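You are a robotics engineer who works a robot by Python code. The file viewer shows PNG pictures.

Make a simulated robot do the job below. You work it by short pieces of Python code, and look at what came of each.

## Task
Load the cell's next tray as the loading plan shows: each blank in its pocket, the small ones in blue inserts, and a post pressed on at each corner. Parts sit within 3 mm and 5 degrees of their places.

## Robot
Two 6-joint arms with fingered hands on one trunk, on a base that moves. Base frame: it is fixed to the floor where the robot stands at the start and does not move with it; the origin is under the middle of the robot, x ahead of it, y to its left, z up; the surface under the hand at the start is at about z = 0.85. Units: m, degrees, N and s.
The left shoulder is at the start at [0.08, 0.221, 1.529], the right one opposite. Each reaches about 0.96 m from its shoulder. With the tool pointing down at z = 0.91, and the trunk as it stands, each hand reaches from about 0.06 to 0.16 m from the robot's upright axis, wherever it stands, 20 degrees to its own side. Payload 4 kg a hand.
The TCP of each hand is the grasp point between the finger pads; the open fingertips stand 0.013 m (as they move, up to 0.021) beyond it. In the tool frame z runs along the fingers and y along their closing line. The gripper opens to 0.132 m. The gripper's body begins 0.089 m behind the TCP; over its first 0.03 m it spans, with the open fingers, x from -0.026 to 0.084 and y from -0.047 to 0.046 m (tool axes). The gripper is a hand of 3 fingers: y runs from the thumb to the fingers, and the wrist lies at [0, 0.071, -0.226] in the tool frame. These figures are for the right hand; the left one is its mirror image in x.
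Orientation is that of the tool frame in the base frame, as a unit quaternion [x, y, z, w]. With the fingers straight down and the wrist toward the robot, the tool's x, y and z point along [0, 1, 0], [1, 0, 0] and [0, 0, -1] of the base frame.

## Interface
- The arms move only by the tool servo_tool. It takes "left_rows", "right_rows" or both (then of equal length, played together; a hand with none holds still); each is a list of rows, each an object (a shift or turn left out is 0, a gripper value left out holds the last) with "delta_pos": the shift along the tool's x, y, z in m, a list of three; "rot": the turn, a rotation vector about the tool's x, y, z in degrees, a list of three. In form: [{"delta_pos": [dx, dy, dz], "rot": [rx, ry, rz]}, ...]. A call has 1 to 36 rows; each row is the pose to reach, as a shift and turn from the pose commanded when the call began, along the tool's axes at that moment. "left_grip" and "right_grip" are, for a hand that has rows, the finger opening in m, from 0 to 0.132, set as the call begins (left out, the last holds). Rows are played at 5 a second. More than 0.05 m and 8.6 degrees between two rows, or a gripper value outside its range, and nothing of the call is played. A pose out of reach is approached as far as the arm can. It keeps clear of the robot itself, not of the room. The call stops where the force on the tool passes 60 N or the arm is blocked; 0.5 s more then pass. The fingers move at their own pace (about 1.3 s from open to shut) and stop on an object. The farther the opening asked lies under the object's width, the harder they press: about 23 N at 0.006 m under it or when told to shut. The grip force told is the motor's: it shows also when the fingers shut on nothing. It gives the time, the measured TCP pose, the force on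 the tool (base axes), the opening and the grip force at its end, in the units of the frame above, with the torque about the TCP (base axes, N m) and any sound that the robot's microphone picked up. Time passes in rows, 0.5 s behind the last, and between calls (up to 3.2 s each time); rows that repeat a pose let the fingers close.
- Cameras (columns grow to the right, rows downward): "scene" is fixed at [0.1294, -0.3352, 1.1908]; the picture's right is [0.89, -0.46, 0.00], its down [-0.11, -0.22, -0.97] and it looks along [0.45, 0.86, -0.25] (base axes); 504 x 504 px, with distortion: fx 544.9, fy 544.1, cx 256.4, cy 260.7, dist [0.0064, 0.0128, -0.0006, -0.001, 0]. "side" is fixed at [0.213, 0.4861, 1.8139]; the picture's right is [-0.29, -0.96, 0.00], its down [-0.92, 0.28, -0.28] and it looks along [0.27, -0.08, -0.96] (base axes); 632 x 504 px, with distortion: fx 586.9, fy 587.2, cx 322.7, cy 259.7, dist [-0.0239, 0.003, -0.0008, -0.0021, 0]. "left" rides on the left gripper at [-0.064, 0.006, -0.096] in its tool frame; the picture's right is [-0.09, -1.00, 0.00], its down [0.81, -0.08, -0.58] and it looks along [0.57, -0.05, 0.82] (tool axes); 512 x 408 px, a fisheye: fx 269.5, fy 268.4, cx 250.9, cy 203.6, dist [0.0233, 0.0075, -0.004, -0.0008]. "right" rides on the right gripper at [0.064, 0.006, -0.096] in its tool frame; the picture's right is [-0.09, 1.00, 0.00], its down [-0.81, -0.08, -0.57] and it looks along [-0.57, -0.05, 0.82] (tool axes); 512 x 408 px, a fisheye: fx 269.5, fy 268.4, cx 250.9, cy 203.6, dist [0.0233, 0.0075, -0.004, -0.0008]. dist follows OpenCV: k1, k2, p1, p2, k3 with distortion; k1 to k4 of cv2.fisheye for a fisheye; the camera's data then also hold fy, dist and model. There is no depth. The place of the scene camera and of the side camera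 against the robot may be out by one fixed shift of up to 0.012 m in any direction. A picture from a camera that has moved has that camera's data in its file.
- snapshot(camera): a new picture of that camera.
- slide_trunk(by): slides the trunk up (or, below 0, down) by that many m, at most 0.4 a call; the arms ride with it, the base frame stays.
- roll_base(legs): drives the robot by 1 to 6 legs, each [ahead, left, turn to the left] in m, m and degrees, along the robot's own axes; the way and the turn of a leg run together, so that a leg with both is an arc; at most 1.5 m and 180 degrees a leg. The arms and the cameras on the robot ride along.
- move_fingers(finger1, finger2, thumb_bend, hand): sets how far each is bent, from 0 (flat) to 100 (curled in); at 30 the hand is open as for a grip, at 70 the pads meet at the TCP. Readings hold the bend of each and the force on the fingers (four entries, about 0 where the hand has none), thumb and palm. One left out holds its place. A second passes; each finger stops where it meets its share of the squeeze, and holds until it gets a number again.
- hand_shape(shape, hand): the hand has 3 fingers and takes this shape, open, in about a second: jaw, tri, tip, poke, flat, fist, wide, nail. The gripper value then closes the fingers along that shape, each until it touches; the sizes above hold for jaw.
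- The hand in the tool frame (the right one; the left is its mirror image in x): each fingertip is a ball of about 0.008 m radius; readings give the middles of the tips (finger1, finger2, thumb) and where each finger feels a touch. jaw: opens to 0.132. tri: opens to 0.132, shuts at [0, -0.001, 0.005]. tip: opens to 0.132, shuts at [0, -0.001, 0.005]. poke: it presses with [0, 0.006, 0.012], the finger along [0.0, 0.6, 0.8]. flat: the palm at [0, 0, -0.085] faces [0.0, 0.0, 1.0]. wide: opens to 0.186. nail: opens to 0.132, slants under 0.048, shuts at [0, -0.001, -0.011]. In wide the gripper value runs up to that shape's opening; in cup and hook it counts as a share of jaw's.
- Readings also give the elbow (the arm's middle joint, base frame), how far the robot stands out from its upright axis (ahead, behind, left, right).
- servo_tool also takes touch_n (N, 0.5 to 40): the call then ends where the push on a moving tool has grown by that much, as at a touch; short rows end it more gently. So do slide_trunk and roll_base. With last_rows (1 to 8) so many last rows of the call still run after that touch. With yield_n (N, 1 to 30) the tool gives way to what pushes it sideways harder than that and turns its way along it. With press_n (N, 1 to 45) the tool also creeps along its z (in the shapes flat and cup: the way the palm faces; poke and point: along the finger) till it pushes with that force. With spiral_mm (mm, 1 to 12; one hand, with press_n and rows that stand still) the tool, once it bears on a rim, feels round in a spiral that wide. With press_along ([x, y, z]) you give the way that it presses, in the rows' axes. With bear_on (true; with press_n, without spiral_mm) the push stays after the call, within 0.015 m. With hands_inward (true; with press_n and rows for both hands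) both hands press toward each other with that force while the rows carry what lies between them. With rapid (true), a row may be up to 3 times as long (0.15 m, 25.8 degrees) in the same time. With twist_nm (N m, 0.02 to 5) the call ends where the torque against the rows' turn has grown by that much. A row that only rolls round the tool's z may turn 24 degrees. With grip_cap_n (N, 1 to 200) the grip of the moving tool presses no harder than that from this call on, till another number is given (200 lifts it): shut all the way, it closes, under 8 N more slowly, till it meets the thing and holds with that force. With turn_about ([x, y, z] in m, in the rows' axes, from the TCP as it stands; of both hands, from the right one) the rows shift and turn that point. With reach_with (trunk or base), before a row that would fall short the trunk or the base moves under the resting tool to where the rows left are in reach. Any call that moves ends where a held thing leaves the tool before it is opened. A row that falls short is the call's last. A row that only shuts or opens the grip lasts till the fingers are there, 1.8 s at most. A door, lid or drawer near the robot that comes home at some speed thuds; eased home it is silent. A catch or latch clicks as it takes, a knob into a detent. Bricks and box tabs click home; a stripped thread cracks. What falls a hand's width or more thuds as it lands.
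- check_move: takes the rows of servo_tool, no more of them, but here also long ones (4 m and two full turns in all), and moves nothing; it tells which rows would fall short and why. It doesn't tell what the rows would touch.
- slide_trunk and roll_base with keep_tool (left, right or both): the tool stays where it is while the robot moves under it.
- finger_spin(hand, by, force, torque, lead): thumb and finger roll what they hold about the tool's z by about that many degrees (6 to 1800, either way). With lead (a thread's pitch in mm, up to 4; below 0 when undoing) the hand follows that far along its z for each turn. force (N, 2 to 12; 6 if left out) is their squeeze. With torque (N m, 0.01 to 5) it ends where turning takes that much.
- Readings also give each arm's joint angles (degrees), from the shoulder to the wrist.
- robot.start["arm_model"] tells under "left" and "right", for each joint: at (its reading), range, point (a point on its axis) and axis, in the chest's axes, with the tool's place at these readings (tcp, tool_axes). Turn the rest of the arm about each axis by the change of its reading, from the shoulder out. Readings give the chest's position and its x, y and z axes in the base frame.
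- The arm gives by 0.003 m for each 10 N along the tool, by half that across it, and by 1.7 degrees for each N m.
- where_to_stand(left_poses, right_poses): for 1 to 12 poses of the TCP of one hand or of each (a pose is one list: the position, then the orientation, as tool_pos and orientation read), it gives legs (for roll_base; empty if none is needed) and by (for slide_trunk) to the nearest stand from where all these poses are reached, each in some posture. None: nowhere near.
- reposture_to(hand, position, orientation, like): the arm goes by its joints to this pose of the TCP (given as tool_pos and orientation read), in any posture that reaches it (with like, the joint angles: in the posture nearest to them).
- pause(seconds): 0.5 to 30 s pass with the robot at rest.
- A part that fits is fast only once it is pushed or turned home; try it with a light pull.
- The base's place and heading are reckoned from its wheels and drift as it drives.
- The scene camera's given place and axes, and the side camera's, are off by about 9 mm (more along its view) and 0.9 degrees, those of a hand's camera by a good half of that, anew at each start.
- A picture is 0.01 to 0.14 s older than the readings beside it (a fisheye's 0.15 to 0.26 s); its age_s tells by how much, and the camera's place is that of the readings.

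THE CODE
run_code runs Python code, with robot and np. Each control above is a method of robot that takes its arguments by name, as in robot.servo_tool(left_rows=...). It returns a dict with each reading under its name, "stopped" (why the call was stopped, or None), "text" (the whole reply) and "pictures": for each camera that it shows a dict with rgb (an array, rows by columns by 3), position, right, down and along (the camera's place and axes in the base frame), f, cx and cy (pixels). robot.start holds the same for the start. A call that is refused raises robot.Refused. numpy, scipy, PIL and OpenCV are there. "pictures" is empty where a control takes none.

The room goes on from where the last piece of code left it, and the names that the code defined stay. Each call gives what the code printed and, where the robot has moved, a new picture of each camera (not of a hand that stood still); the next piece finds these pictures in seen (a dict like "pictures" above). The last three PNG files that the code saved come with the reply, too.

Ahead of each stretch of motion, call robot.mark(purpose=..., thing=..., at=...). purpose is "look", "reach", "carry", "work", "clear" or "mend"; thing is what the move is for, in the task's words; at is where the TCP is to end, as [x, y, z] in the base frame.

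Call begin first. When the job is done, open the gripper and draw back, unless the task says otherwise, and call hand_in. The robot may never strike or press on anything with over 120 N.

Request:
begin()

```text
The code runs in /workdir/runs/start0.
time: 0.0
left_tool_pos: [0.2528, 0.7404, 0.9839]
left_orientation: [0.707, 0.707, 0.0, 0.0]
left_contact_force: [0.2, 0.2, 0.0]
left_moment: [-0.02, 0.03, 0.04]
left_gripper_width: 0.1316
left_grasp_force: 0.1
left_shape: jaw
left_bend: [30.0, 30.0, 30.0]
left_finger forces: [0.0, 0.0, 0.0, 0.0, 0.0, 0.0]
left_fingertips: [[-0.0117, 0.0734, 0.0049], [0.0119, 0.0741, 0.0049], [-0.0005, -0.0746, 0.0035]]
left_joint angles: [65.0, 31.3, 0.0, 62.2, -37.9, -108.5, -72.6]
left_elbow: [0.176, 0.4279, 1.2293]
right_tool_pos: [0.5866, 0.0563, 0.9863]
right_orientation: [0.707, 0.707, -0.001, -0.001]
right_contact_force: [0.0, -0.6, -0.8]
right_moment: [-0.01, 0.01, -0.02]
right_gripper_width: 0.1319
right_grasp_force: 0.1
right_shape: jaw
right_bend: [30.0, 30.0, 30.0]
right_finger forces: [0.1, 0.0, 0.0, 0.0, 0.1, 0.1]
right_fingertips: [[0.0117, 0.0735, 0.0051], [-0.0116, 0.0737, 0.0049], [0.0001, -0.0755, 0.0045]]
right_joint angles: [-25.6, 48.8, 0.0, 31.1, 18.0, -115.8, 28.1]
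right_elbow: [0.3547, -0.0874, 1.3132]
trunk travel left (down, up): [-0.782, 0.058]
robot x, y, heading: [0.0013, -0.0037, -0.1]
stands out: [0.723, 0.29, 0.79, 0.313]
chest position: [0.0024, 0.0043, 1.5288]
chest axes: [[1.0, 0.0, -0.0026], [0.0, 1.0, -0.0022], [0.0026, 0.0022, 1.0]]
at 0 s; pictures: scene, right, left, side
```

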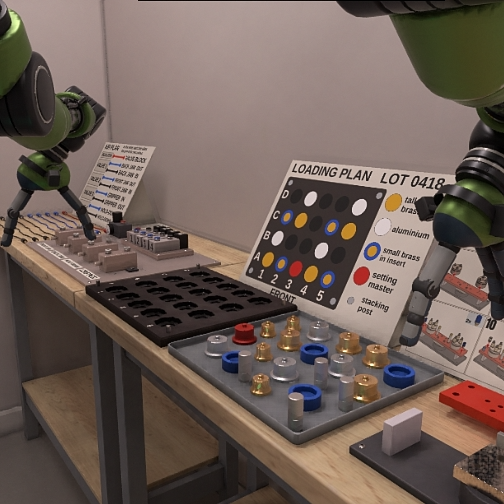

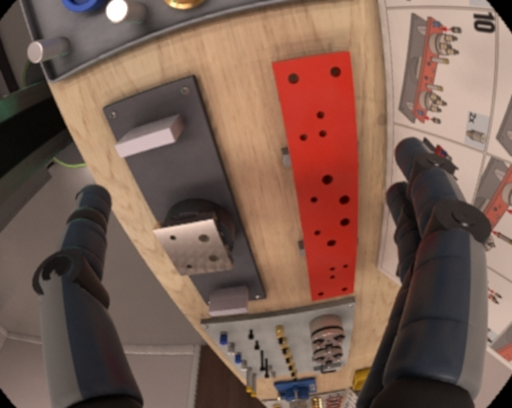

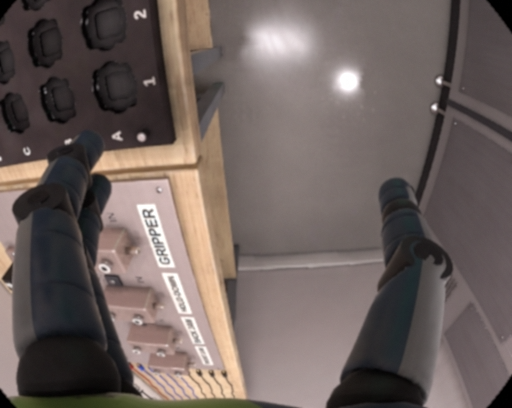

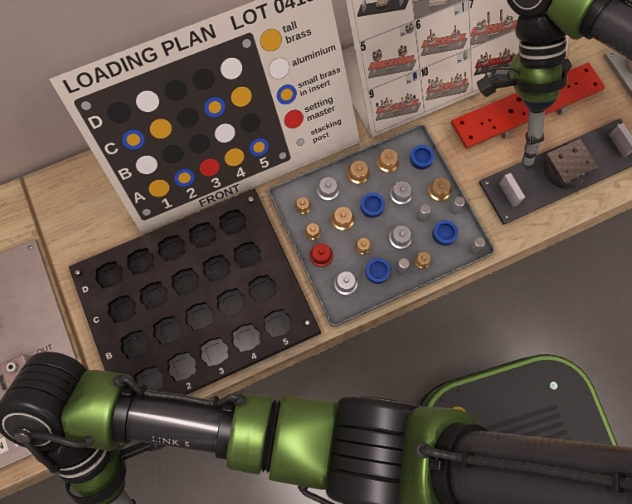

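```python
import numpy as np, cv2
from PIL import Image
S=robot.start
print(S.keys())
for k,v in S['pictures'].items():
    print(k,{a:(b if a!='rgb' else b.shape) for a,b in v.items()})
def crop(p,box,s,name):
    im=Image.fromarray(p['rgb'] if isinstance(p,dict) else p).crop(box)
    im=im.resize((int(im.width*s),int(im.height*s)),Image.LANCZOS); im.save(name)
P0=S['pictures']
crop(P0['side'],(40,0,380,240),4,'a.png')
crop(P0['side'],(260,110,510,340),5,'b.png')
crop(P0['scene'],(160,290,460,460),5,'c.png')
print(S['arm_model'])
```

```text
dict_keys(['stopped', 'text', 'time', 'left_tool_pos', 'left_orientation', 'left_contact_force', 'left_moment', 'left_gripper_width', 'left_grasp_force', 'left_shape', 'left_bend', 'left_finger forces', 'left_fingertips', 'left_joint angles', 'left_elbow', 'right_tool_pos', 'right_orientation', 'right_contact_force', 'right_moment', 'right_gripper_width', 'right_grasp_force', 'right_shape', 'right_bend', 'right_finger forces', 'right_fingertips', 'right_joint angles', 'right_elbow', 'trunk travel left (down, up)', 'robot x, y, heading', 'stands out', 'chest position', 'chest axes', 'pictures', 'arm_model'])
scene {'position': array([ 0.1294, -0.3352,  1.1908]), 'right': array([ 0.8871, -0.4616,  0.    ]), 'down': array([-0.1134, -0.218 , -0.9693]), 'along': array([ 0.4475,  0.8599, -0.2457]), 'f': 544.9, 'cx': 256.4, 'cy': 260.7, 'fy': 544.1, 'dist': array([ 0.0064,  0.0128, -0.0006, -0.001 ,  0.    ]), 'model': 'radial', 'age_s': 0.031, 'rgb': (504, 504, 3)}
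right {'position': array([0.5914, 0.1213, 1.0817]), 'right': array([ 9.957e-01, -9.250e-02, -9.000e-04]), 'down': array([-0.075 , -0.8139,  0.5762]), 'along': array([-0.0539, -0.5736, -0.8173]), 'f': 269.5, 'cx': 250.9, 'cy': 203.6, 'fy': 268.4, 'dist': array([ 0.0233,  0.0075, -0.004 , -0.0008]), 'model': 'fisheye', 'age_s': 0.246, 'rgb': (408, 512, 3)}
left {'position': array([0.259 , 0.6762, 1.0804]), 'right': array([-0.9958, -0.0919,  0.0023]), 'down': array([-0.0739,  0.8159,  0.5735]), 'along': array([-0.0545,  0.5709, -0.8192]), 'f': 269.5, 'cx': 250.9, 'cy': 203.6, 'fy': 268.4, 'dist': array([ 0.0233,  0.0075, -0.004 , -0.0008]), 'model': 'fisheye', 'age_s': 0.18, 'rgb': (408, 512, 3)}
side {'position': array([0.213 , 0.4861, 1.8139]), 'right': array([-0.2898, -0.9571,  0.    ]), 'down': array([-0.9183,  0.2781, -0.2816]), 'along': array([ 0.2695, -0.0816, -0.9595]), 'f': 586.9, 'cx': 322.7, 'cy': 259.7, 'fy': 587.2, 'dist': array([-0.0239,  0.003 , -0.0008, -0.0021,  0.    ]), 'model': 'radial', 'age_s': 0.042, 'rgb': (504, 632, 3)}
{'left': {'at': [65.01, 31.35, 0.0, 62.23, -37.85, -108.52, -72.57], 'range': [[-107.0, 107.0], [-66.0, 124.0], [0.0, 0.0], [2.0, 147.0], [-164.0, 164.0], [-115.0, 115.0], [-172.0, 172.0]], 'point': [[0.0757, 0.2173, 0.1044], [0.076, 0.2175, 0.0008], [0.101, 0.2707, -0.0951], [0.1729, 0.4243, -0.299], [0.2201, 0.5255, -0.3297], [0.3181, 0.7359, -0.3144], [0.2734, 0.7361, -0.3683]], 'axis': [[-0.0026, -0.0022, 1.0], [0.9064, -0.4224, 0.0014], [0.0, 0.0, 0.0], [0.9064, -0.4224, 0.0014], [-0.4215, -0.9045, -0.0655], [0.7335, -0.2975, -0.6112], [0.6395, -0.0026, 0.7687]], 'slides': [False, False, False, False, False, False, False], 'tcp': [0.2484, 0.7366, -0.5404], 'tool_axes': [[0.0, 1.0, 0.0033], [1.0, 0.0, 0.0042], [0.0042, 0.0033, -1.0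]]}, 'right': {'at': [-25.58, 48.81, 0.0, 31.06, 17.96, -115.76, 28.14], 'range': [[-107.0, 107.0], [-66.0, 124.0], [0.0, 0.0], [2.0, 147.0], [-164.0, 164.0], [-115.0, 115.0], [-172.0, 172.0]], 'point': [[0.0758, -0.2244, 0.1035], [0.076, -0.2242, -0.0002], [0.1526, -0.1875, -0.074], [0.3537, -0.0911, -0.2175], [0.445, -0.0473, -0.2738], [0.6516, 0.0517, -0.3139], [0.6068, 0.0518, -0.3677]], 'axis': [[0.0026, 0.0022, -1.0], [0.4318, -0.902, -0.0009], [0.0, 0.0, 0.0], [0.4318, -0.902, -0.0009], [0.8884, 0.4255, -0.1726], [0.3627, -0.8808, -0.3046], [-0.6397, 0.0024, -0.7686]], 'slides': [False, False, False, False, False, False, False], 'tcp': [0.5818, 0.0524, -0.5398], 'tool_axes': [[-0.0001, 1.0, 0.0032], [1.0, 0.0001, 0.004], [0.004, 0.0032, -1.0]]}}
at 0 s; pictures: a.png, b.png, c.png
```

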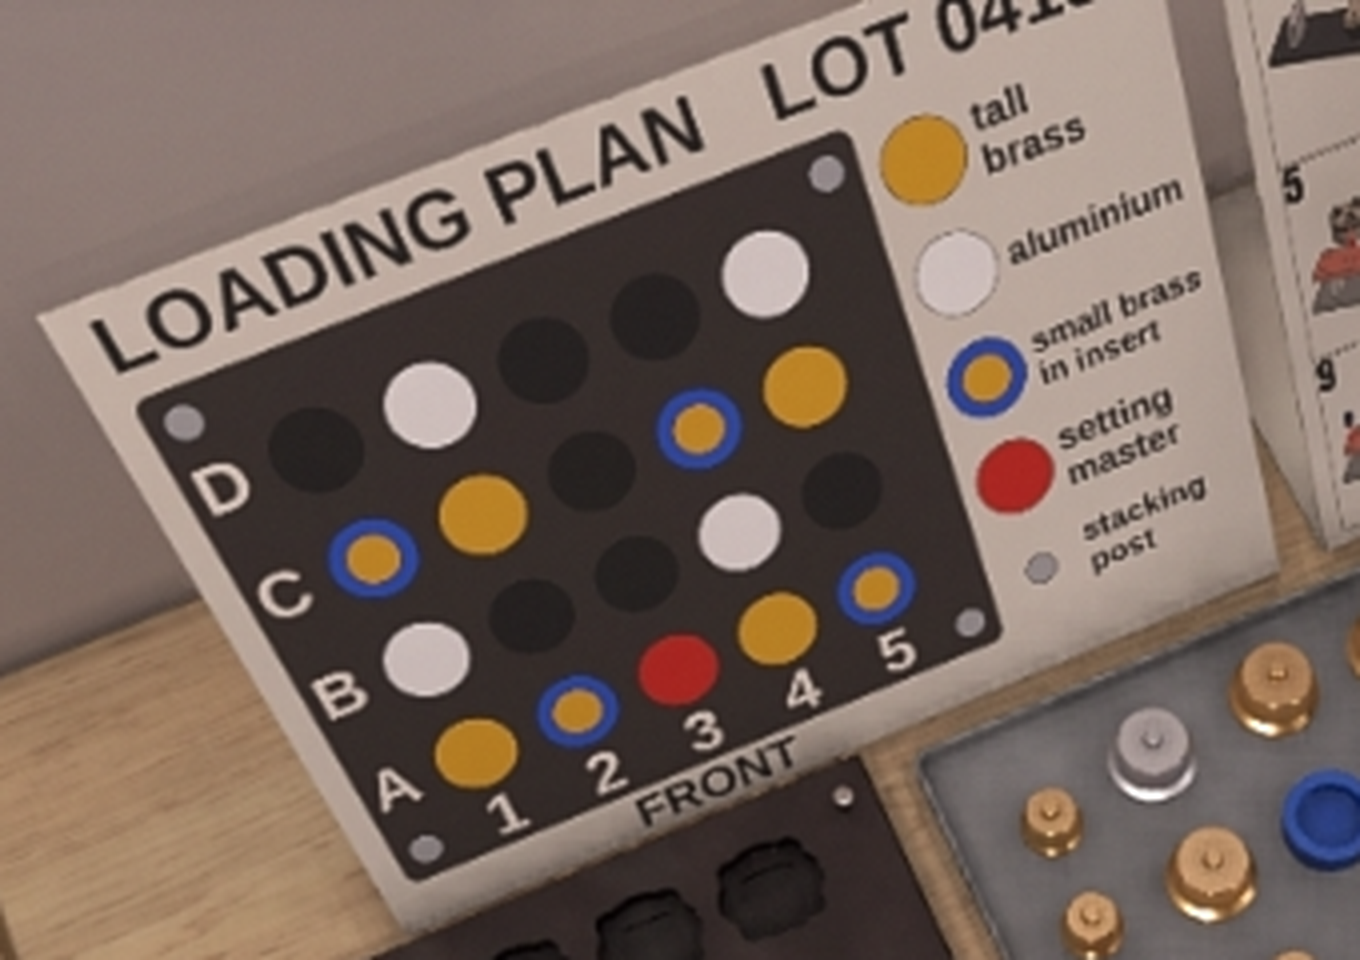

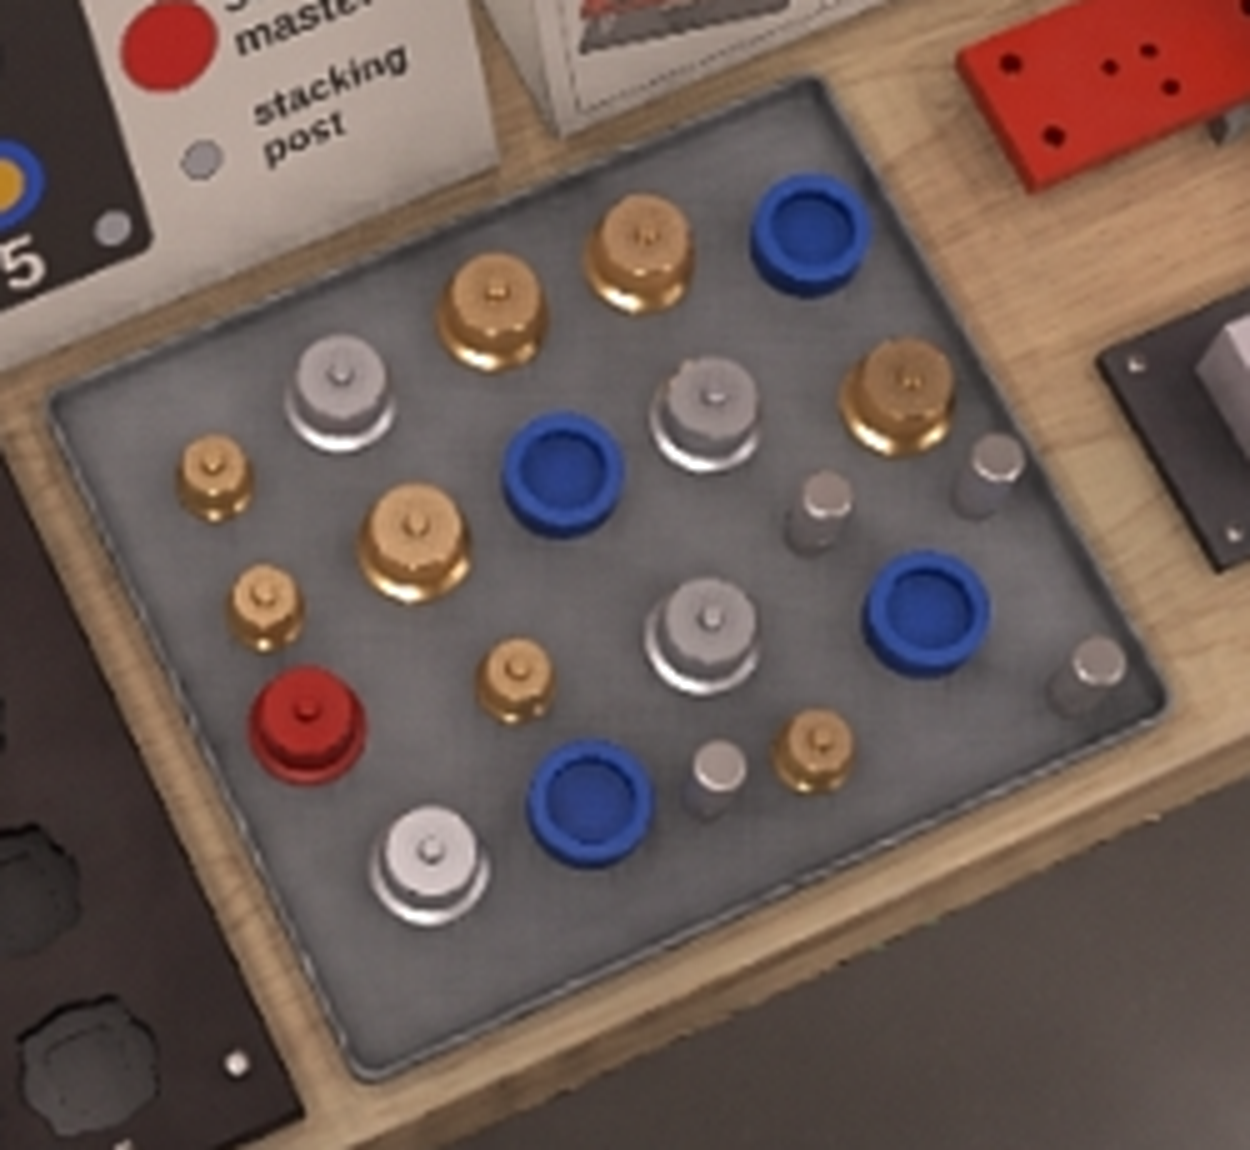

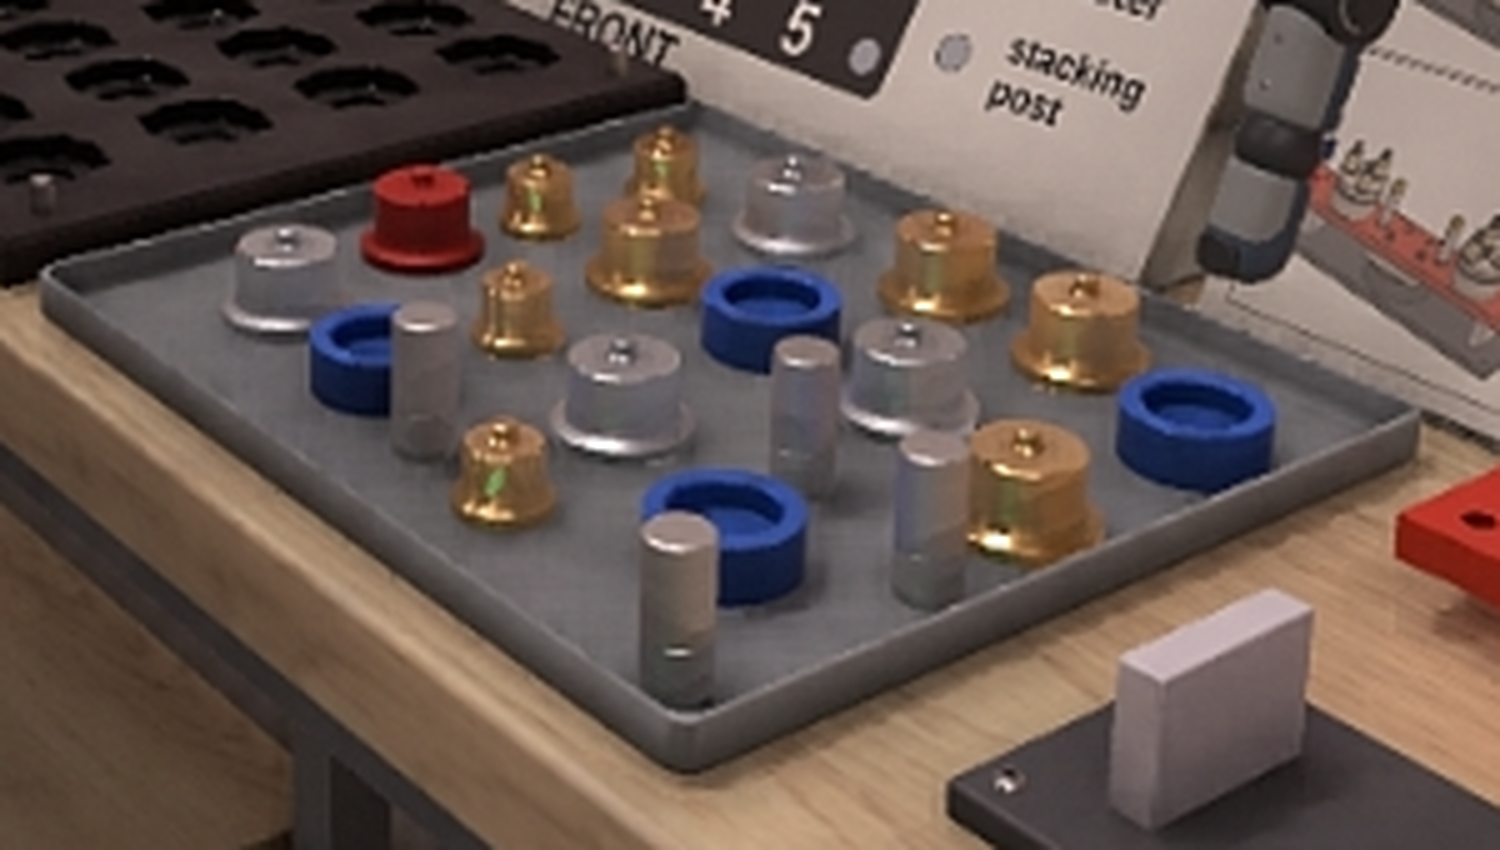

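```python
def avg(cam,n=6):
    ps=[]
    for i in range(n):
        r=robot.snapshot(camera=cam)
        ps.append(r['pictures'][cam])
    p=dict(ps[-1]); p['rgb']=np.clip(np.mean([q['rgb'].astype(float) for q in ps],0)+.5,0,255).astype(np.uint8)
    return p,r
A0={}
for c in ['side','scene','left','right']:
    A0[c],r=avg(c)
print(r['text'][:1500])
def gam(rgb,g=0.55):
    return (255*(rgb/255.)**g).astype(np.uint8)
crop(gam(A0['side']['rgb']),(60,180,330,400),5,'a.png')
crop(gam(A0['scene']['rgb']),(75,255,310,355),6,'b.png')
crop(gam(A0['left']['rgb']),(0,0,220,190),6,'c.png')
```

```text
taken
at 0 s; pictures: a.png, b.png, c.png
```

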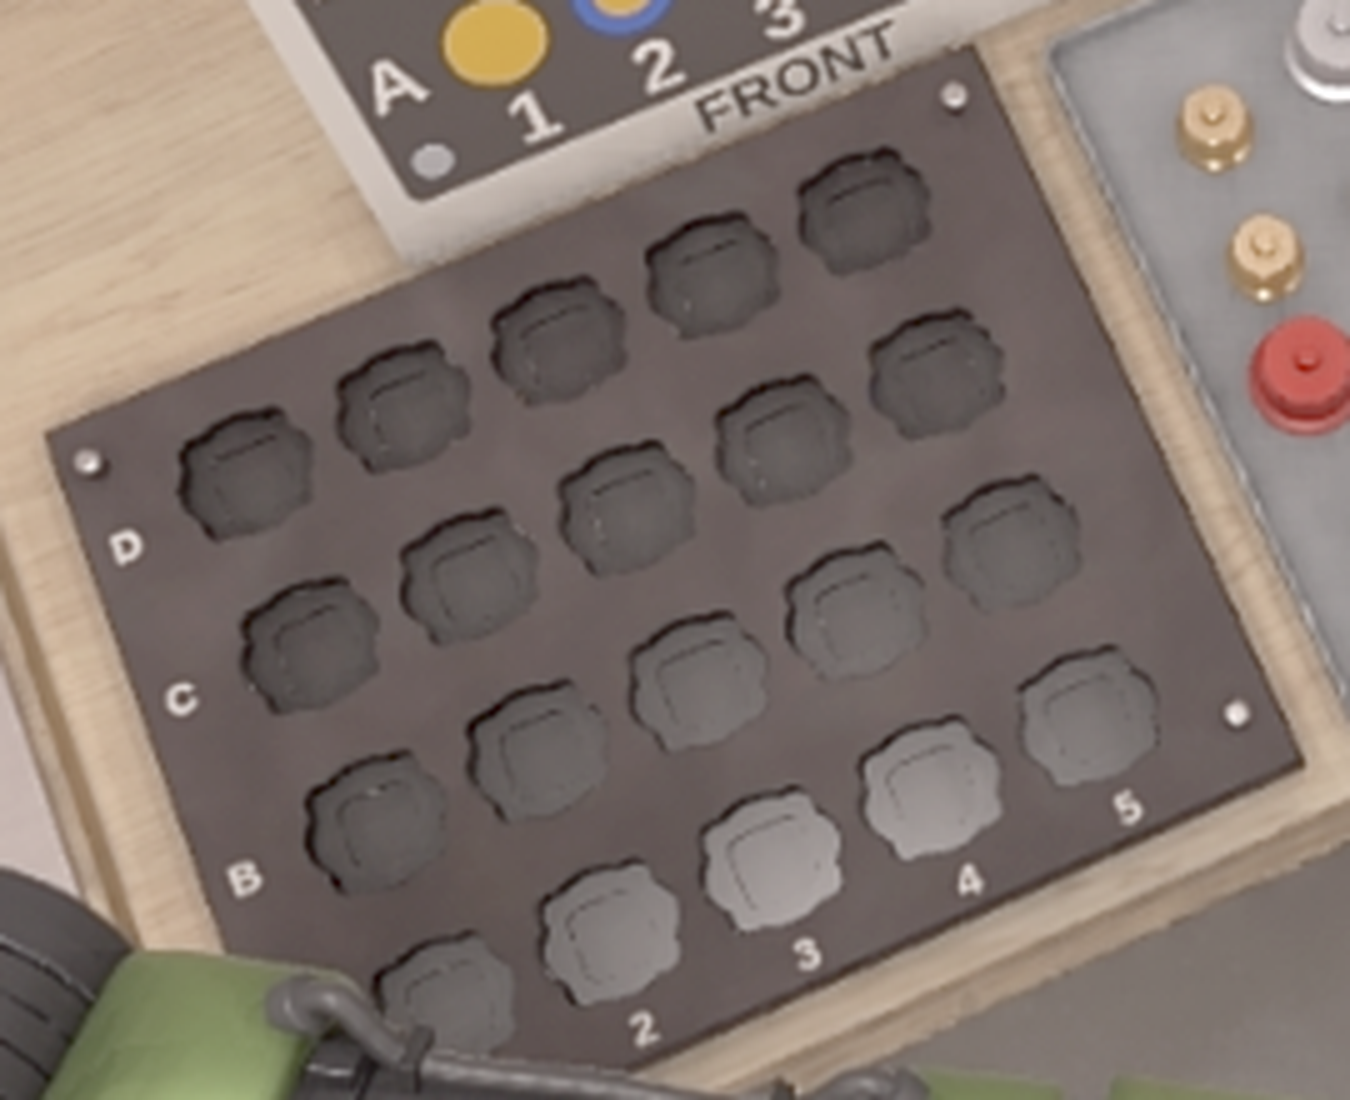

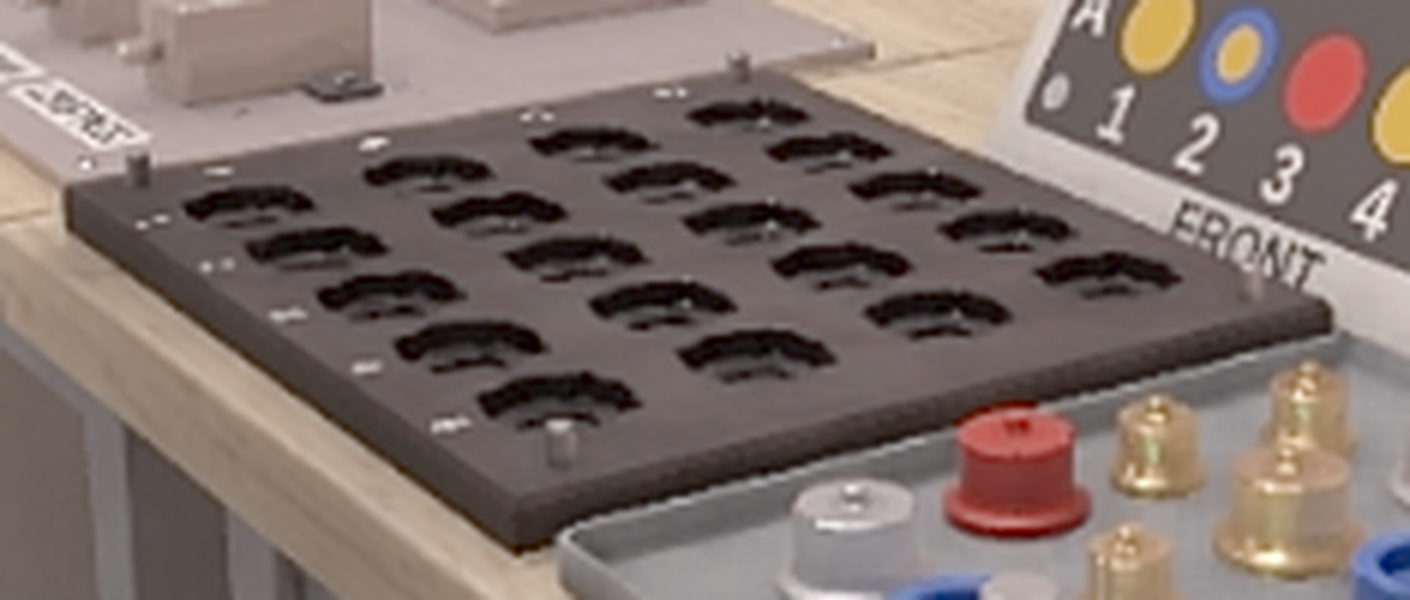

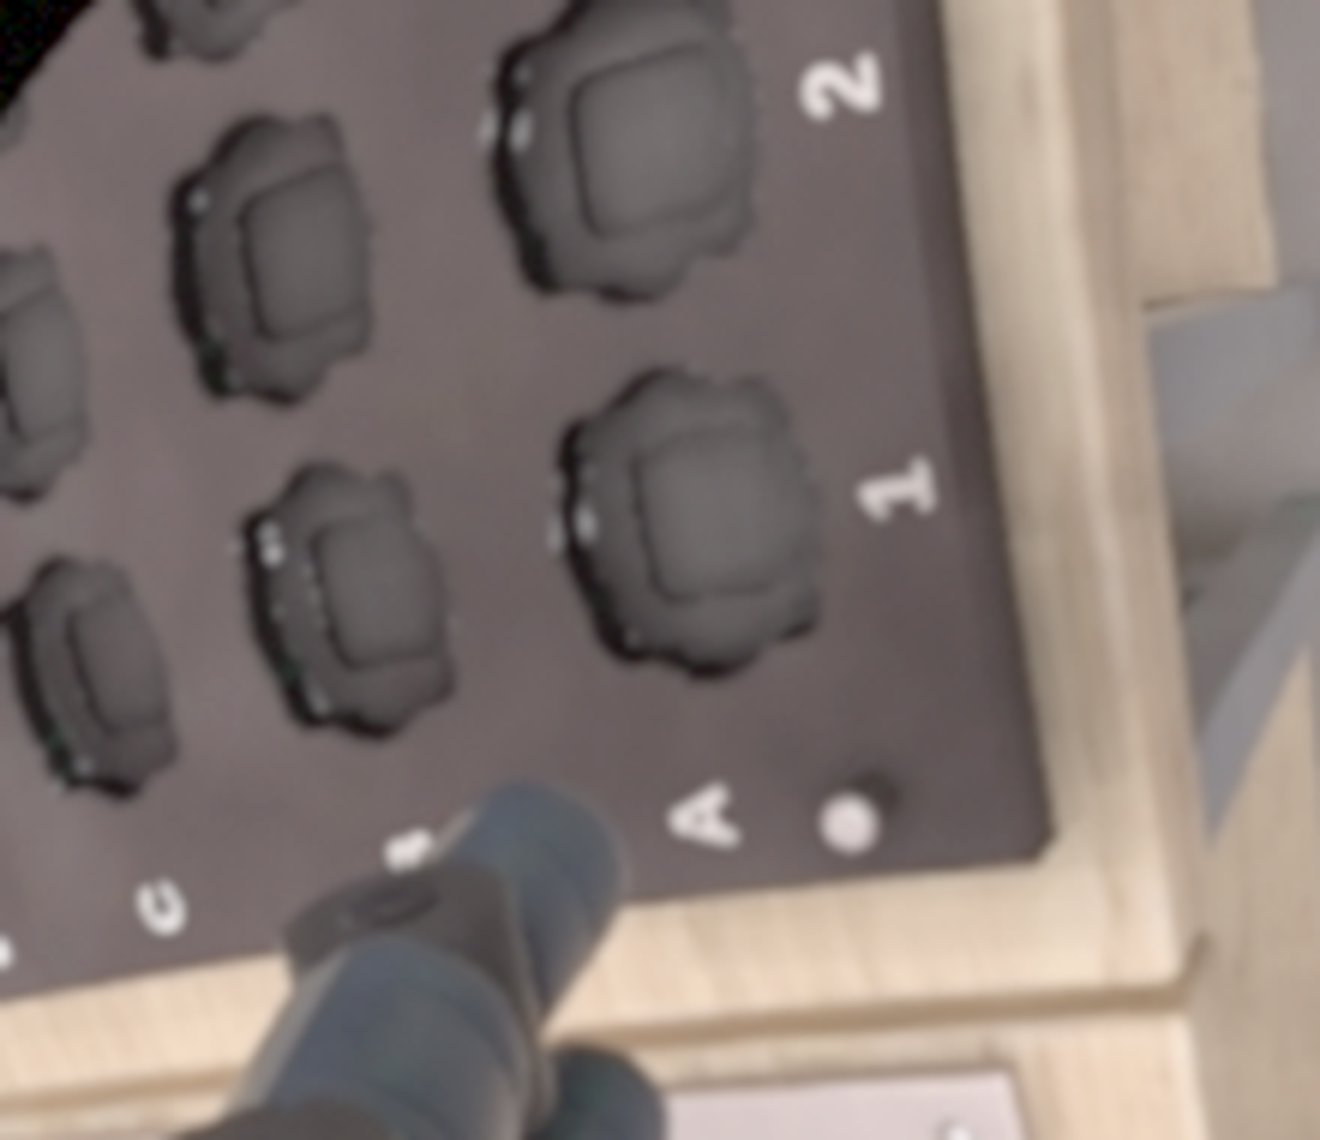

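```python
from scipy.spatial.transform import Rotation as Rot
from scipy.optimize import least_squares
np.set_printoptions(precision=4,suppress=True,linewidth=160)
def camR(p):
    R=np.array([p['right'],p['down'],p['along']],float).T
    U,_,Vt=np.linalg.svd(R); return U@Vt
def proj(p,X):
    X=np.atleast_2d(np.array(X,float))
    c=(X-p['position'])@camR(p)
    d=p['dist']
    if p['model']=='fisheye':
        r=np.hypot(c[:,0],c[:,1]); th=np.arctan2(r,c[:,2])
        td=th*(1+d[0]*th**2+d[1]*th**4+d[2]*th**6+d[3]*th**8)
        s=td/np.maximum(r,1e-12)
        return np.c_[p['f']*c[:,0]*s+p['cx'],p['fy']*c[:,1]*s+p['cy']]
    x=c[:,0]/c[:,2]; y=c[:,1]/c[:,2]; r2=x*x+y*y
    k=1+d[0]*r2+d[1]*r2**2+d[4]*r2**3
    xd=x*k+2*d[2]*x*y+d[3]*(r2+2*x*x); yd=y*k+d[2]*(r2+2*y*y)+2*d[3]*x*y
    return np.c_[p['f']*xd+p['cx'],p['fy']*yd+p['cy']]
def ray(p,uv):
    uv=np.atleast_2d(np.array(uv,float))
    K=np.array([[p['f'],0,p['cx']],[0,p['fy'],p['cy']],[0,0,1]])
    if p['model']=='fisheye':
        x=(uv[:,0]-p['cx'])/p['f']; y=(uv[:,1]-p['cy'])/p['fy']; td=np.hypot(x,y); th=td.copy(); d=p['dist']
        for i in range(20):
            th=td/(1+d[0]*th**2+d[1]*th**4+d[2]*th**6+d[3]*th**8)
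        s=np.sin(th)/np.maximum(td,1e-12)
        c=np.c_[x*s,y*s,np.cos(th)]
    else:
        n=cv2.undistortPoints(uv.reshape(-1,1,2),K,np.array(p['dist'],float)).reshape(-1,2)
        c=np.c_[n,np.ones(len(n))]; c/=np.linalg.norm(c,axis=1)[:,None]
    return c@camR(p).T
def onz(p,uv,z):
    d=ray(p,uv); t=(z-p['position'][2])/d[:,2]
    return p['position']+d*t[:,None]
def tri(obs):
    Am=np.zeros((3,3)); b=np.zeros(3)
    for p,uv in obs:
        d=ray(p,uv)[0]; M=np.eye(3)-np.outer(d,d); Am+=M; b+=M@p['position']
    X=np.linalg.solve(Am,b)
    return X,[np.round(proj(p,X)[0]-np.array(uv),1) for p,uv in obs]
def cp(box,s,xy): # crop pixel -> image pixel (pixel centres at integers)
    return np.array([box[0]+xy[0]/s-.5,box[1]+xy[1]/s-.5])
sb=lambda x,y:cp((260,110),5,(x,y)); sc=lambda x,y:cp((160,290),5,(x,y))
nubs={'al1':((431,850),(287,236)),'red':((308,709),(423,176)),'s1':((263,594),(539,160)),'s2':((212,462),(665,133)),
'al2':((341,374),(793,161)),'b1':((415,523),(647,201)),'s3':((517,669),(515,268)),'b2':((497,290),(945,217)),'b3':((645,235),(1084,280)),
'al3':((713,395),(908,328)),'al4':((711,616),(622,346)),'s4':((820,739),(504,427)),'b4':((909,380),(1026,436)),
'p1':((719,766),(425,317)),'p2':((826,493),(806,352)),'p3':((997,458),(933,447)),'p4':((1098,661),(678,532)),
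'i1':((591,797),(378,330)),'i2':((564,468),(772,292)),'i3':((811,227),(1197,399)),'i4':((928,606),(725,499))}
T0={}
for k,(a,b) in nubs.items():
    X,e=tri([(A0['side'],sb(*a)),(A0['scene'],sc(*b))]); T0[k]=X; print(k,X,e)
sa=lambda x,y:cp((60,180),5,(x,y)); sd=lambda x,y:cp((75,255),6,(x,y)); sl=lambda x,y:cp((0,0),6,(x,y))
for k,a,b in [('pinD1',(88,461),(738,56)),('pinD5',(954,94),(1253,272)),('pinA5',(1237,713),(560,424))]:
    print(k,tri([(A0['side'],sa(*a)),(A0['scene'],sd(*b))]))
print('pinA1',tri([(A0['left'],sl(850,824)),(A0['scene'],sd(138,158))]))
for k,a,b in [('cD1',(47,433),(755,58)),('cD5',(972,45),(1333,303)),('cA5',(1304,764),(520,505))]:
    print(k,tri([(A0['side'],sa(*a)),(A0['scene'],sd(*b))]))
```

```text
al1 [0.4334 0.3797 0.875 ] [array([ 0. , -0.2]), array([-0.2,  0.1])]
red [0.4917 0.4045 0.8757] [array([ 0. , -0.2]), array([-0.2,  0.1])]
s1 [0.5358 0.4071 0.8727] [array([ 0. , -0.1]), array([-0.1,  0. ])]
s2 [0.5867 0.4104 0.8727] [array([-0. ,  0.1]), array([ 0.1, -0.1])]
al2 [0.6037 0.3587 0.8768] [array([-0.,  0.]), array([ 0., -0.])]
b1 [0.5438 0.3507 0.8766] [array([-0. ,  0.1]), array([ 0.1, -0. ])]
s3 [0.4863 0.3324 0.8718] [array([ 0. , -0.4]), array([-0.5,  0.2])]
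b2 [0.6186 0.2972 0.8763] [array([ 0., -0.]), array([-0.,  0.])]
b3 [0.6249 0.2401 0.8754] [array([ 0.1, -0.5]), array([-0.6,  0.3])]
al3 [0.5603 0.2371 0.8749] [array([ 0.1, -0.3]), array([-0.4,  0.2])]
al4 [0.4839 0.2643 0.8747] [array([ 0. , -0.2]), array([-0.2,  0.1])]
s4 [0.4341 0.2421 0.8708] [array([ 0. , -0.8]), array([-1. ,  0.3])]
b4 [0.547  0.1693 0.8743] [array([ 0.2, -0.8]), array([-1. ,  0.4])]
p1 [0.431  0.2815 0.8872] [array([ 0. , -0.6]), array([-0.7,  0.3])]
p2 [0.5109 0.2153 0.8869] [array([ 0. , -0.4]), array([-0.4,  0.2])]
p3 [0.5066 0.1549 0.887 ] [array([ 0.1, -0.7]), array([-0.9,  0.4])]
p4 [0.4292 0.1479 0.8865] [array([ 0.1, -0.9]), array([-1.2,  0.5])]
i1 [0.437  0.322  0.8664] [array([-0.,  0.]), array([ 0., -0.])]
i2 [0.5525 0.2934 0.8659] [array([ 0. , -0.2]), array([-0.2,  0.1])]
i3 [0.615  0.1798 0.8654] [array([ 0.1, -0.4]), array([-0.5,  0.2])]
i4 [0.4691 0.1894 0.8661] [array([ 0.1, -0.7]), array([-0.9,  0.3])]
pinD1 (array([0.5716, 0.8024, 0.8766]), [array([-0. ,  1.6]), array([ 1.1, -0.3])])
pinD5 (array([0.6181, 0.4939, 0.8726]), [array([-0. ,  0.6]), array([ 0.5, -0.2])])
pinA5 (array([0.3835, 0.4612, 0.875 ]), [array([0., 0.]), array([ 0., -0.])])
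pinA1 (array([0.3376, 0.7567, 0.8803]), [array([ 4.4, -0.2]), array([ 1.7, -0.8])])
cD1 (array([0.5854, 0.8159, 0.8715]), [array([-0. ,  2.5]), array([ 1.7, -0.5])])
cD5 (array([0.6396, 0.4829, 0.8621]), [array([-0.,  0.]), array([ 0., -0.])])
cA5 (array([0.3649, 0.4443, 0.861 ]), [array([-0.1, -0.8]), array([-0.9,  0.2])])
at 0 s; pictures: none, as the robot has not moved
```

```python
AM=S['arm_model']
def fk(q,hand='left',chest=None):
    m=AM[hand]; R=np.eye(3); t=np.zeros(3); pts=[]
    for i in range(7):
        a=np.array(m['axis'][i]); p=np.array(m['point'][i])
        pts.append(R@p+t)
        if np.linalg.norm(a)<.5: continue
        Ri=Rot.from_rotvec(a/np.linalg.norm(a)*np.radians(q[i]-m['at'][i])).as_matrix()
        t=t+R@(p-Ri@p); R=R@Ri
    cpz,cR=(np.array(S['chest position']),np.array(S['chest axes']).T) if chest is None else chest
    P=R@np.array(m['tcp'])+t; Rt=R@np.array(m['tool_axes']).T
    return cR@P+cpz,cR@Rt,np.array(pts)@cR.T+cpz
def Ryaw(psi):
    # yaw 0: tool y along base +x
    return Rot.from_euler('z',psi,degrees=True).as_matrix()@np.array([[0,1,0],[1,0,0],[0,0,-1.]])
def ik(P,R,q0,hand='left',chest=None):
    idx=[0,1,3,4,5,6]; rg=np.array(AM[hand]['range'])
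    def f(x):
        q=np.zeros(7); q[idx]=x; p,r,_=fk(q,hand,chest)
        return np.r_[(p-P)*1000,np.degrees(Rot.from_matrix(r@R.T).as_rotvec())*3]
    s=least_squares(f,np.array(q0,float)[idx]); q=np.zeros(7); q[idx]=s.x
    mg=min(np.min((q-rg[:,0])[idx]),np.min((rg[:,1]-q)[idx]))
    return q,np.linalg.norm(s.fun),mg
print(fk(S['left_joint angles'])[:2])
q0=np.array(S['left_joint angles'])
for P in [(0.35,0.74,0.88),(0.57,0.79,0.88),(0.62,0.49,0.88),(0.38,0.46,0.88),(0.43,0.15,0.88),(0.62,0.18,0.87),(0.52,0.3,0.92)]:
    print(P)
    for sgn in (1,-1):
        q=q0.copy(); out=[]
        for psi in range(0,sgn*211,sgn*15):
            q,e,mg=ik(np.array(P),Ryaw(psi),q)
            if psi%30==0: out.append(f"{psi}:[{q[4]:.0f},{q[5]:.0f},{q[6]:.0f}]{'' if e<1 and mg>0 else 'X'}")
        print('   ',' '.join(out))
crop(A0['scene']['rgb'],(230,140,504,400),4,'a.png')
```

```text
(array([0.2491, 0.7392, 0.9855]), array([[ 0.0007,  1.    ,  0.0003],
       [ 1.    , -0.0007,  0.0001],
       [ 0.0001,  0.0003, -1.    ]]))
(0.35, 0.74, 0.88)
    0:[-33,-82,-46]X 30:[-18,-90,-24]X 60:[-1,-93,-2]X 90:[16,-91,21]X 120:[31,-83,43]X 150:[42,-72,63]X 180:[59,-45,67]X 210:[85,-23,66]X
    0:[-33,-82,-46]X -30:[-43,-70,-67]X -60:[-62,-41,-68]X -90:[-91,-19,-64]X -120:[-194,-7,12]X -150:[-275,-23,66]X -180:[-301,-45,67]X -210:[-318,-72,63]X
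(0.57, 0.79, 0.88)
    0:[-28,-68,-34]X 30:[-11,-74,-13]X 60:[7,-74,8]X 90:[24,-70,28]X 120:[39,-60,48]X 150:[50,-48,66]X 180:[55,-32,87]X 210:[44,-16,122]X
    0:[-28,-68,-34]X -30:[-42,-57,-53]X -60:[-52,-44,-72]X -90:[-55,-28,-94]X -120:[-31,-13,-141]X -150:[44,-16,-238]X -180:[55,-32,-273]X -210:[50,-48,-294]X
(0.62, 0.49, 0.88)
    0:[-15,-89,-20]X 30:[2,-91,3]X 60:[19,-88,25]X 90:[33,-79,47]X 120:[43,-67,67]X 150:[57,-43,76]X 180:[79,-19,78]X 210:[52,3,131]X
    0:[-15,-89,-20]X -30:[-30,-82,-41]X -60:[-41,-71,-62]X -90:[-52,-50,-76]X -120:[-72,-24,-79]X -150:[-127,-3,-50]X -180:[-101,19,-101]X -210:[-123,43,-103]X
(0.38, 0.46, 0.88)
    0:[-23,-119,-38]X 30:[-6,-125,-9]X 60:[14,-123,22]X 90:[30,-114,50] 120:[38,-100,74] 150:[40,-82,98] 180:[31,-62,126] 210:[9,-49,167]
    0:[-23,-119,-38]X -30:[-35,-107,-64] -60:[-40,-90,-87] -90:[-37,-71,-112] -120:[-21,-53,-146] -150:[9,-49,-193]X -180:[31,-62,-234]X -210:[40,-82,-262]X
(0.43, 0.15, 0.88)
    0:[8,-126,12]X 30:[25,-119,41]X 60:[36,-106,66] 90:[40,-89,89] 120:[36,-69,115] 150:[19,-52,150] 180:[-12,-50,199]X 210:[-33,-64,238]X
    0:[8,-126,12]X -30:[-12,-125,-19]X -60:[-28,-117,-47]X -90:[-38,-103,-72] -120:[-40,-84,-95] -150:[-33,-64,-122] -180:[-12,-50,-161] -210:[19,-52,-210]X
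(0.62, 0.18, 0.87)
    0:[3,-96,3]X 30:[19,-92,26]X 60:[33,-84,47] 90:[41,-80,77] 120:[39,-64,105] 150:[25,-48,140] 180:[-5,-43,187]X 210:[-31,-52,232]X
    0:[3,-96,3]X -30:[-14,-94,-19]X -60:[-29,-87,-41]X -90:[-39,-83,-69] -120:[-41,-69,-96] -150:[-31,-52,-128] -180:[-5,-43,-173]X -210:[25,-48,-220]X
(0.52, 0.3, 0.92)
    0:[-7,-127,-11]X 30:[14,-126,21]X 60:[30,-117,51]X 90:[39,-103,77] 120:[39,-86,101] 150:[30,-68,129] 180:[9,-56,166] 210:[-18,-59,208]X
    0:[-7,-127,-11]X -30:[-25,-121,-42]X -60:[-37,-108,-69] -90:[-40,-92,-93] -120:[-34,-73,-119] -150:[-18,-59,-152] -180:[9,-56,-194]X -210:[30,-68,-231]X
at 0 s; pictures: a.png
```

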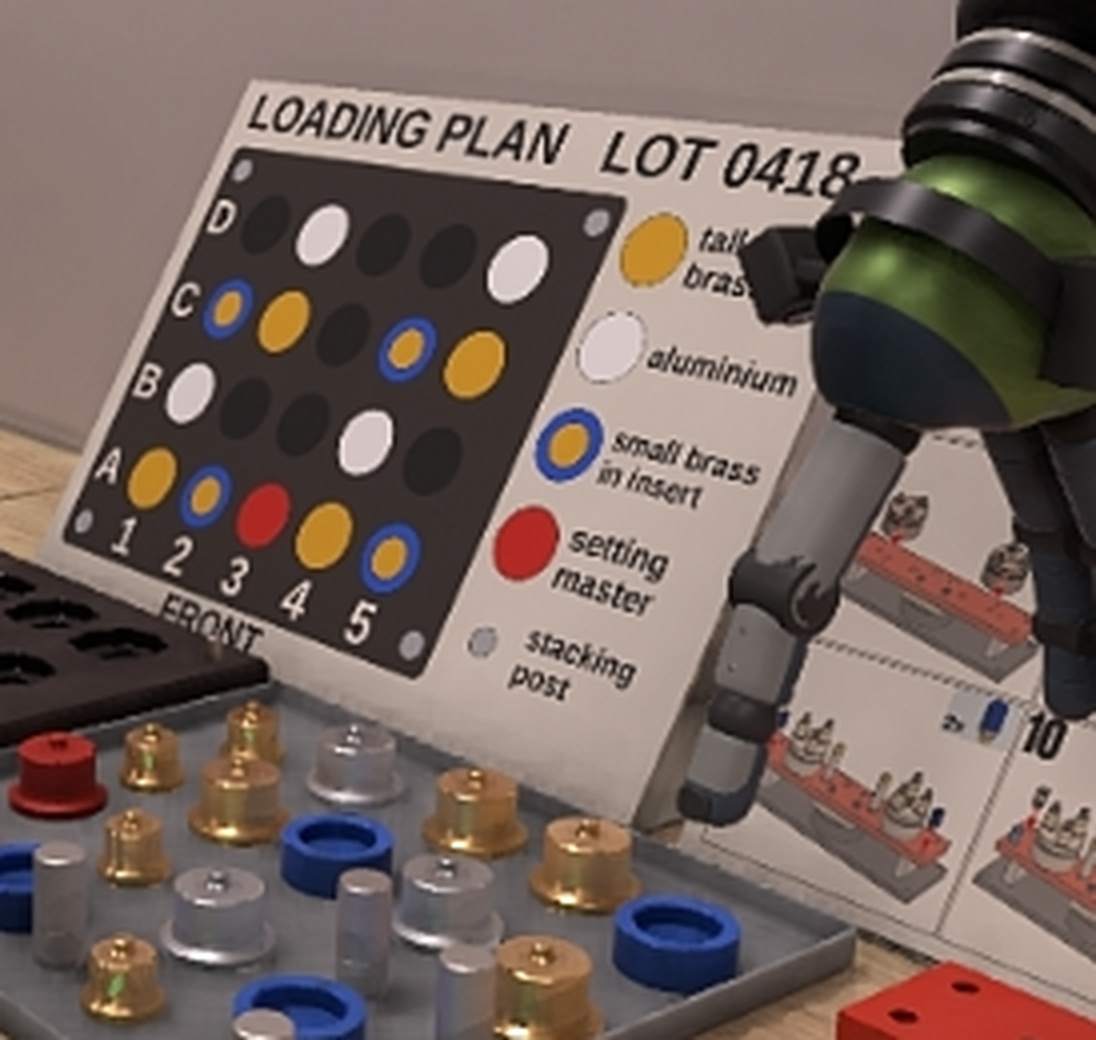

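```python
pk_side={'D1':(246,474),'D2':(403,407),'D3':(558,341),'D4':(712,275),'D5':(864,211),
'C1':(310,645),'C2':(469,577),'C3':(627,508),'C4':(783,440),'C5':(937,374),
'B1':(376,822),'B2':(538,751),'B3':(698,681),'B4':(856,611),'B5':(1011,542),
'A2':(610,932),'A3':(772,859),'A4':(931,787),'A5':(1088,716)}
PK0={k:onz(A0['side'],sa(*v),0.865)[0] for k,v in pk_side.items()}
G=np.array([['ABCD'.index(k[0]),int(k[1])-1,1] for k in PK0]); Y=np.array([PK0[k][:2] for k in PK0])
co=np.linalg.lstsq(G,Y,rcond=None)[0]; print(co,np.linalg.norm(co[:2],axis=1),np.degrees(np.arctan2(co[:2,1],co[:2,0])),np.abs(G@co-Y).max())
for r_ in 'ABCD':
    for c_ in range(1,6): PK0[r_+str(c_)]=np.r_[np.array(['ABCD'.index(r_),c_-1,1])@co,0.865]
se=lambda x,y:cp((230,140),4,(x,y)); sf=lambda x,y:cp((40,0),4,(x,y))
for k,a,b in [('card TL',(38,317),(252,80)),('dotTL',(184,423),(243,171)),('dotTR',(826,173),(596,223)),('dotBL',(426,849),(84,521)),('dotBR',(970,622),(412,646)),('post dot',(1041,567),(482,641)),('card BR',(1278,570),(634,826))]:
    print(k,tri([(A0['side'],sf(*a)),(A0['scene'],se(*b))]))
for k,a,b in [('FL',(365,1078),(45,272)),('FR',(1166,708),(686,716)),('BR',(815,75),(1416,410)),('BL',(50,400),(690,103))]:
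    print('parts tray',k,tri([(A0['side'],sb(*a)),(A0['scene'],sc(*b))]))
print('table edge',onz(A0['side'],[(240,372),(400,305),(560,238)],0.848))
for z in (0.2,0.3,0.4): print('base',z,onz(A0['side'],[(430,400),(450,382),(555,356),(590,380),(620,440)],z)[:,:2].round(3).tolist())
for k,v in PK0.items(): print(k,v)
```

```text
[[ 0.0637  0.009 ]
 [ 0.0077 -0.0553]
 [ 0.3677  0.7287]] [0.0644 0.0559] [  8.035  -82.1146] 0.0003786008759786297
card TL (array([0.7655, 0.7117, 1.1126]), [array([-0.1,  1. ]), array([ 0.6, -0.3])])
dotTL (array([0.7431, 0.683 , 1.0661]), [array([-0.1,  0.8]), array([ 0.5, -0.2])])
dotTR (array([0.7794, 0.4345, 1.0642]), [array([-0.1,  0.7]), array([ 0.5, -0.3])])
dotBL (array([0.6392, 0.6687, 0.8859]), [array([-0.1,  0.9]), array([ 0.7, -0.3])])
dotBR (array([0.6761, 0.4201, 0.8833]), [array([-0.1,  0.5]), array([ 0.5, -0.2])])
post dot (array([0.6869, 0.3843, 0.8944]), [array([-0.1,  0.5]), array([ 0.4, -0.2])])
card BR (array([0.679 , 0.2756, 0.8504]), [array([ 0.1, -0.6]), array([-0.6,  0.3])])
parts tray FL (array([0.37  , 0.4218, 0.8598]), [array([-0. , -0.4]), array([-0.4,  0.1])])
parts tray FR (array([0.4142, 0.1208, 0.858 ]), [array([ 0.1, -1.5]), array([-2.2,  0.8])])
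parts tray BR (array([0.6737, 0.1565, 0.8595]), [array([-0. ,  0.1]), array([ 0.1, -0.1])])
parts tray BL (array([0.6279, 0.4579, 0.8625]), [array([-0.1,  1. ]), array([ 0.9, -0.4])])
table edge [[ 0.3412  0.5876  0.848 ]
 [ 0.3708  0.3026  0.848 ]
 [ 0.4019 -0.0038  0.848 ]]
base 0.2 [[0.207, 0.186], [0.236, 0.119], [0.217, -0.183], [0.128, -0.25], [-0.041, -0.263]]
base 0.3 [[0.207, 0.205], [0.234, 0.141], [0.216, -0.142], [0.133, -0.204], [-0.025, -0.217]]
base 0.4 [[0.208, 0.224], [0.233, 0.164], [0.216, -0.1], [0.139, -0.159], [-0.009, -0.17]]
D1 [0.5589 0.7557 0.865 ]
D2 [0.5666 0.7004 0.865 ]
D3 [0.5742 0.645  0.865 ]
D4 [0.5819 0.5897 0.865 ]
D5 [0.5896 0.5344 0.865 ]
C1 [0.4952 0.7467 0.865 ]
C2 [0.5029 0.6914 0.865 ]
C3 [0.5105 0.636  0.865 ]
C4 [0.5182 0.5807 0.865 ]
C5 [0.5258 0.5254 0.865 ]
B1 [0.4315 0.7377 0.865 ]
B2 [0.4391 0.6824 0.865 ]
B3 [0.4468 0.627  0.865 ]
B4 [0.4545 0.5717 0.865 ]
B5 [0.4621 0.5164 0.865 ]
A2 [0.3754 0.6734 0.865 ]
A3 [0.3831 0.618  0.865 ]
A4 [0.3907 0.5627 0.865 ]
A5 [0.3984 0.5074 0.865 ]
A1 [0.3677 0.7287 0.865 ]
at 0 s; pictures: none, as the robot has not moved
```

```python
def circ(c,r,z,n=48):
    a=np.linspace(0,2*np.pi,n+1); return np.c_[c[0]+r*np.cos(a),c[1]+r*np.sin(a),np.full(n+1,z)]
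def overlay(p,box,s,curves,name,g=1.0,pts=None):
    im=Image.fromarray(gam(p['rgb'],g) if g!=1 else p['rgb']).crop(box); im=np.array(im.resize((int(im.width*s),int(im.height*s)),Image.BICUBIC))
    for C,col in curves:
        uv=(proj(p,C)+.5-np.array(box[:2]))*s
        cv2.polylines(im,[np.round((uv-.5)*16).astype(np.int32)],False,col,1,cv2.LINE_AA,4)
    for X,col in (pts or []):
        uv=(proj(p,X)[0]+.5-np.array(box[:2]))*s
        cv2.drawMarker(im,tuple(int(round(t-.5)) for t in uv),col,cv2.MARKER_CROSS,11,1)
    if name: Image.fromarray(im).save(name)
    return im
# (radius, depth below the measured top point)
DIM={'al':[(.015,.003),(.015,.021),(.019,.021),(.019,.025)],'b':[(.015,.003),(.015,.022),(.019,.022),(.019,.026)],'re':[(.015,.003),(.015,.021),(.019,.021),(.019,.025)],
's':[(.010,.003),(.010,.019),(.013,.019),(.013,.022)],'p':[(.008,0),(.008,.036)],'i':[(.020,0),(.014,0),(.020,.015)]}
kind=lambda k:'al' if k[:2]=='al' else 're' if k=='red' else k[0]
cur=[(circ(X,r,X[2]-d),(0,255,0)) for k,X in T0.items() for r,d in DIM[kind(k)]]
overlay(A0['scene'],(195,305,425,440),7,cur,'a.png')
overlay(A0['side'],(290,135,495,305),7,cur,'b.png')
tests=[(PK0['A1'],-126),(PK0['C1'],-126),(PK0['D2'],-126),(PK0['D5'],-126),(PK0['A5'],-126),((0.572,0.80,0.89),-100),((0.338,0.757,0.89),-100),(T0['p4'],-126),(T0['i3'],-126),(T0['al1'],-126),(T0['al1']+[0,0,.08],-90),(T0['i3'],-80),(T0['p4'],-170)]
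for by,dz in [(0.25,-0.05),(0.25,-0.12),(0.3,0),(0.3,-0.06),(0.3,-0.12),(0.35,-0.06),(0.35,-0.12)]:
    ch=(np.array(S['chest position'])+[0,by,dz],np.eye(3)); out=[]
    for P,psi in tests:
        q,e,mg=ik(np.array(P),Ryaw(psi),[0,40,0,50,-30,-70,-120],'left',ch)
        out.append(f"[{q[3]:.0f},{q[5]:.0f},{q[6]:.0f}]{'' if e<1 and mg>0 else 'X'}")
    print(by,dz,' '.join(out))
```

```text
0.25 -0.05 [104,-56,-162] [84,-56,-151] [75,-57,-140] [77,-68,-120] [109,-73,-117] [61,-65,-120] [107,-68,-138] [76,-102,-80] [19,-72,-75] [101,-88,-102] [106,-120,-83]X [12,-88,-40]X [87,-76,-117]
0.25 -0.12 [115,-67,-164] [96,-67,-155] [86,-68,-145] [88,-78,-127] [120,-83,-124] [73,-75,-127] [117,-78,-143] [87,-111,-88] [49,-88,-89] [112,-97,-109] [114,-128,-93]X [12,-98,-44]X [98,-86,-124]
0.3 0 [99,-49,-149] [79,-51,-140] [68,-53,-129] [65,-64,-109] [99,-73,-104] [56,-62,-111] [102,-63,-126] [53,-94,-69] [12,-61,-65]X [88,-86,-91] [95,-117,-72]X [12,-78,-34]X [69,-70,-107]
0.3 -0.06 [109,-59,-153] [91,-61,-145] [80,-62,-135] [78,-73,-116] [110,-81,-110] [69,-71,-118] [112,-72,-132] [67,-103,-76] [12,-70,-70]X [99,-94,-97] [103,-125,-79]X [12,-87,-37]X [80,-78,-114]
0.3 -0.12 [119,-68,-156] [100,-70,-149] [90,-71,-140] [88,-81,-121] [119,-89,-116] [79,-80,-124] [121,-81,-137] [77,-110,-83] [31,-84,-81] [108,-101,-104] [110,-132,-88]X [12,-96,-40]X [90,-86,-120]
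0.35 -0.06 [112,-61,-143] [94,-64,-139] [82,-66,-129] [76,-76,-110] [108,-87,-103] [74,-76,-115] [116,-76,-123] [54,-100,-71] [12,-68,-67]X [94,-97,-92] [98,-127,-73]X [12,-85,-34]X [70,-77,-109]
0.35 -0.12 [122,-71,-147] [103,-73,-143] [92,-75,-134] [86,-84,-116] [117,-94,-109] [83,-84,-121] [125,-85,-129] [65,-109,-78] [12,-76,-72]X [103,-105,-99] [105,-134,-82]X [12,-93,-36]X [80,-85,-115]
at 0 s; pictures: a.png, b.png
```

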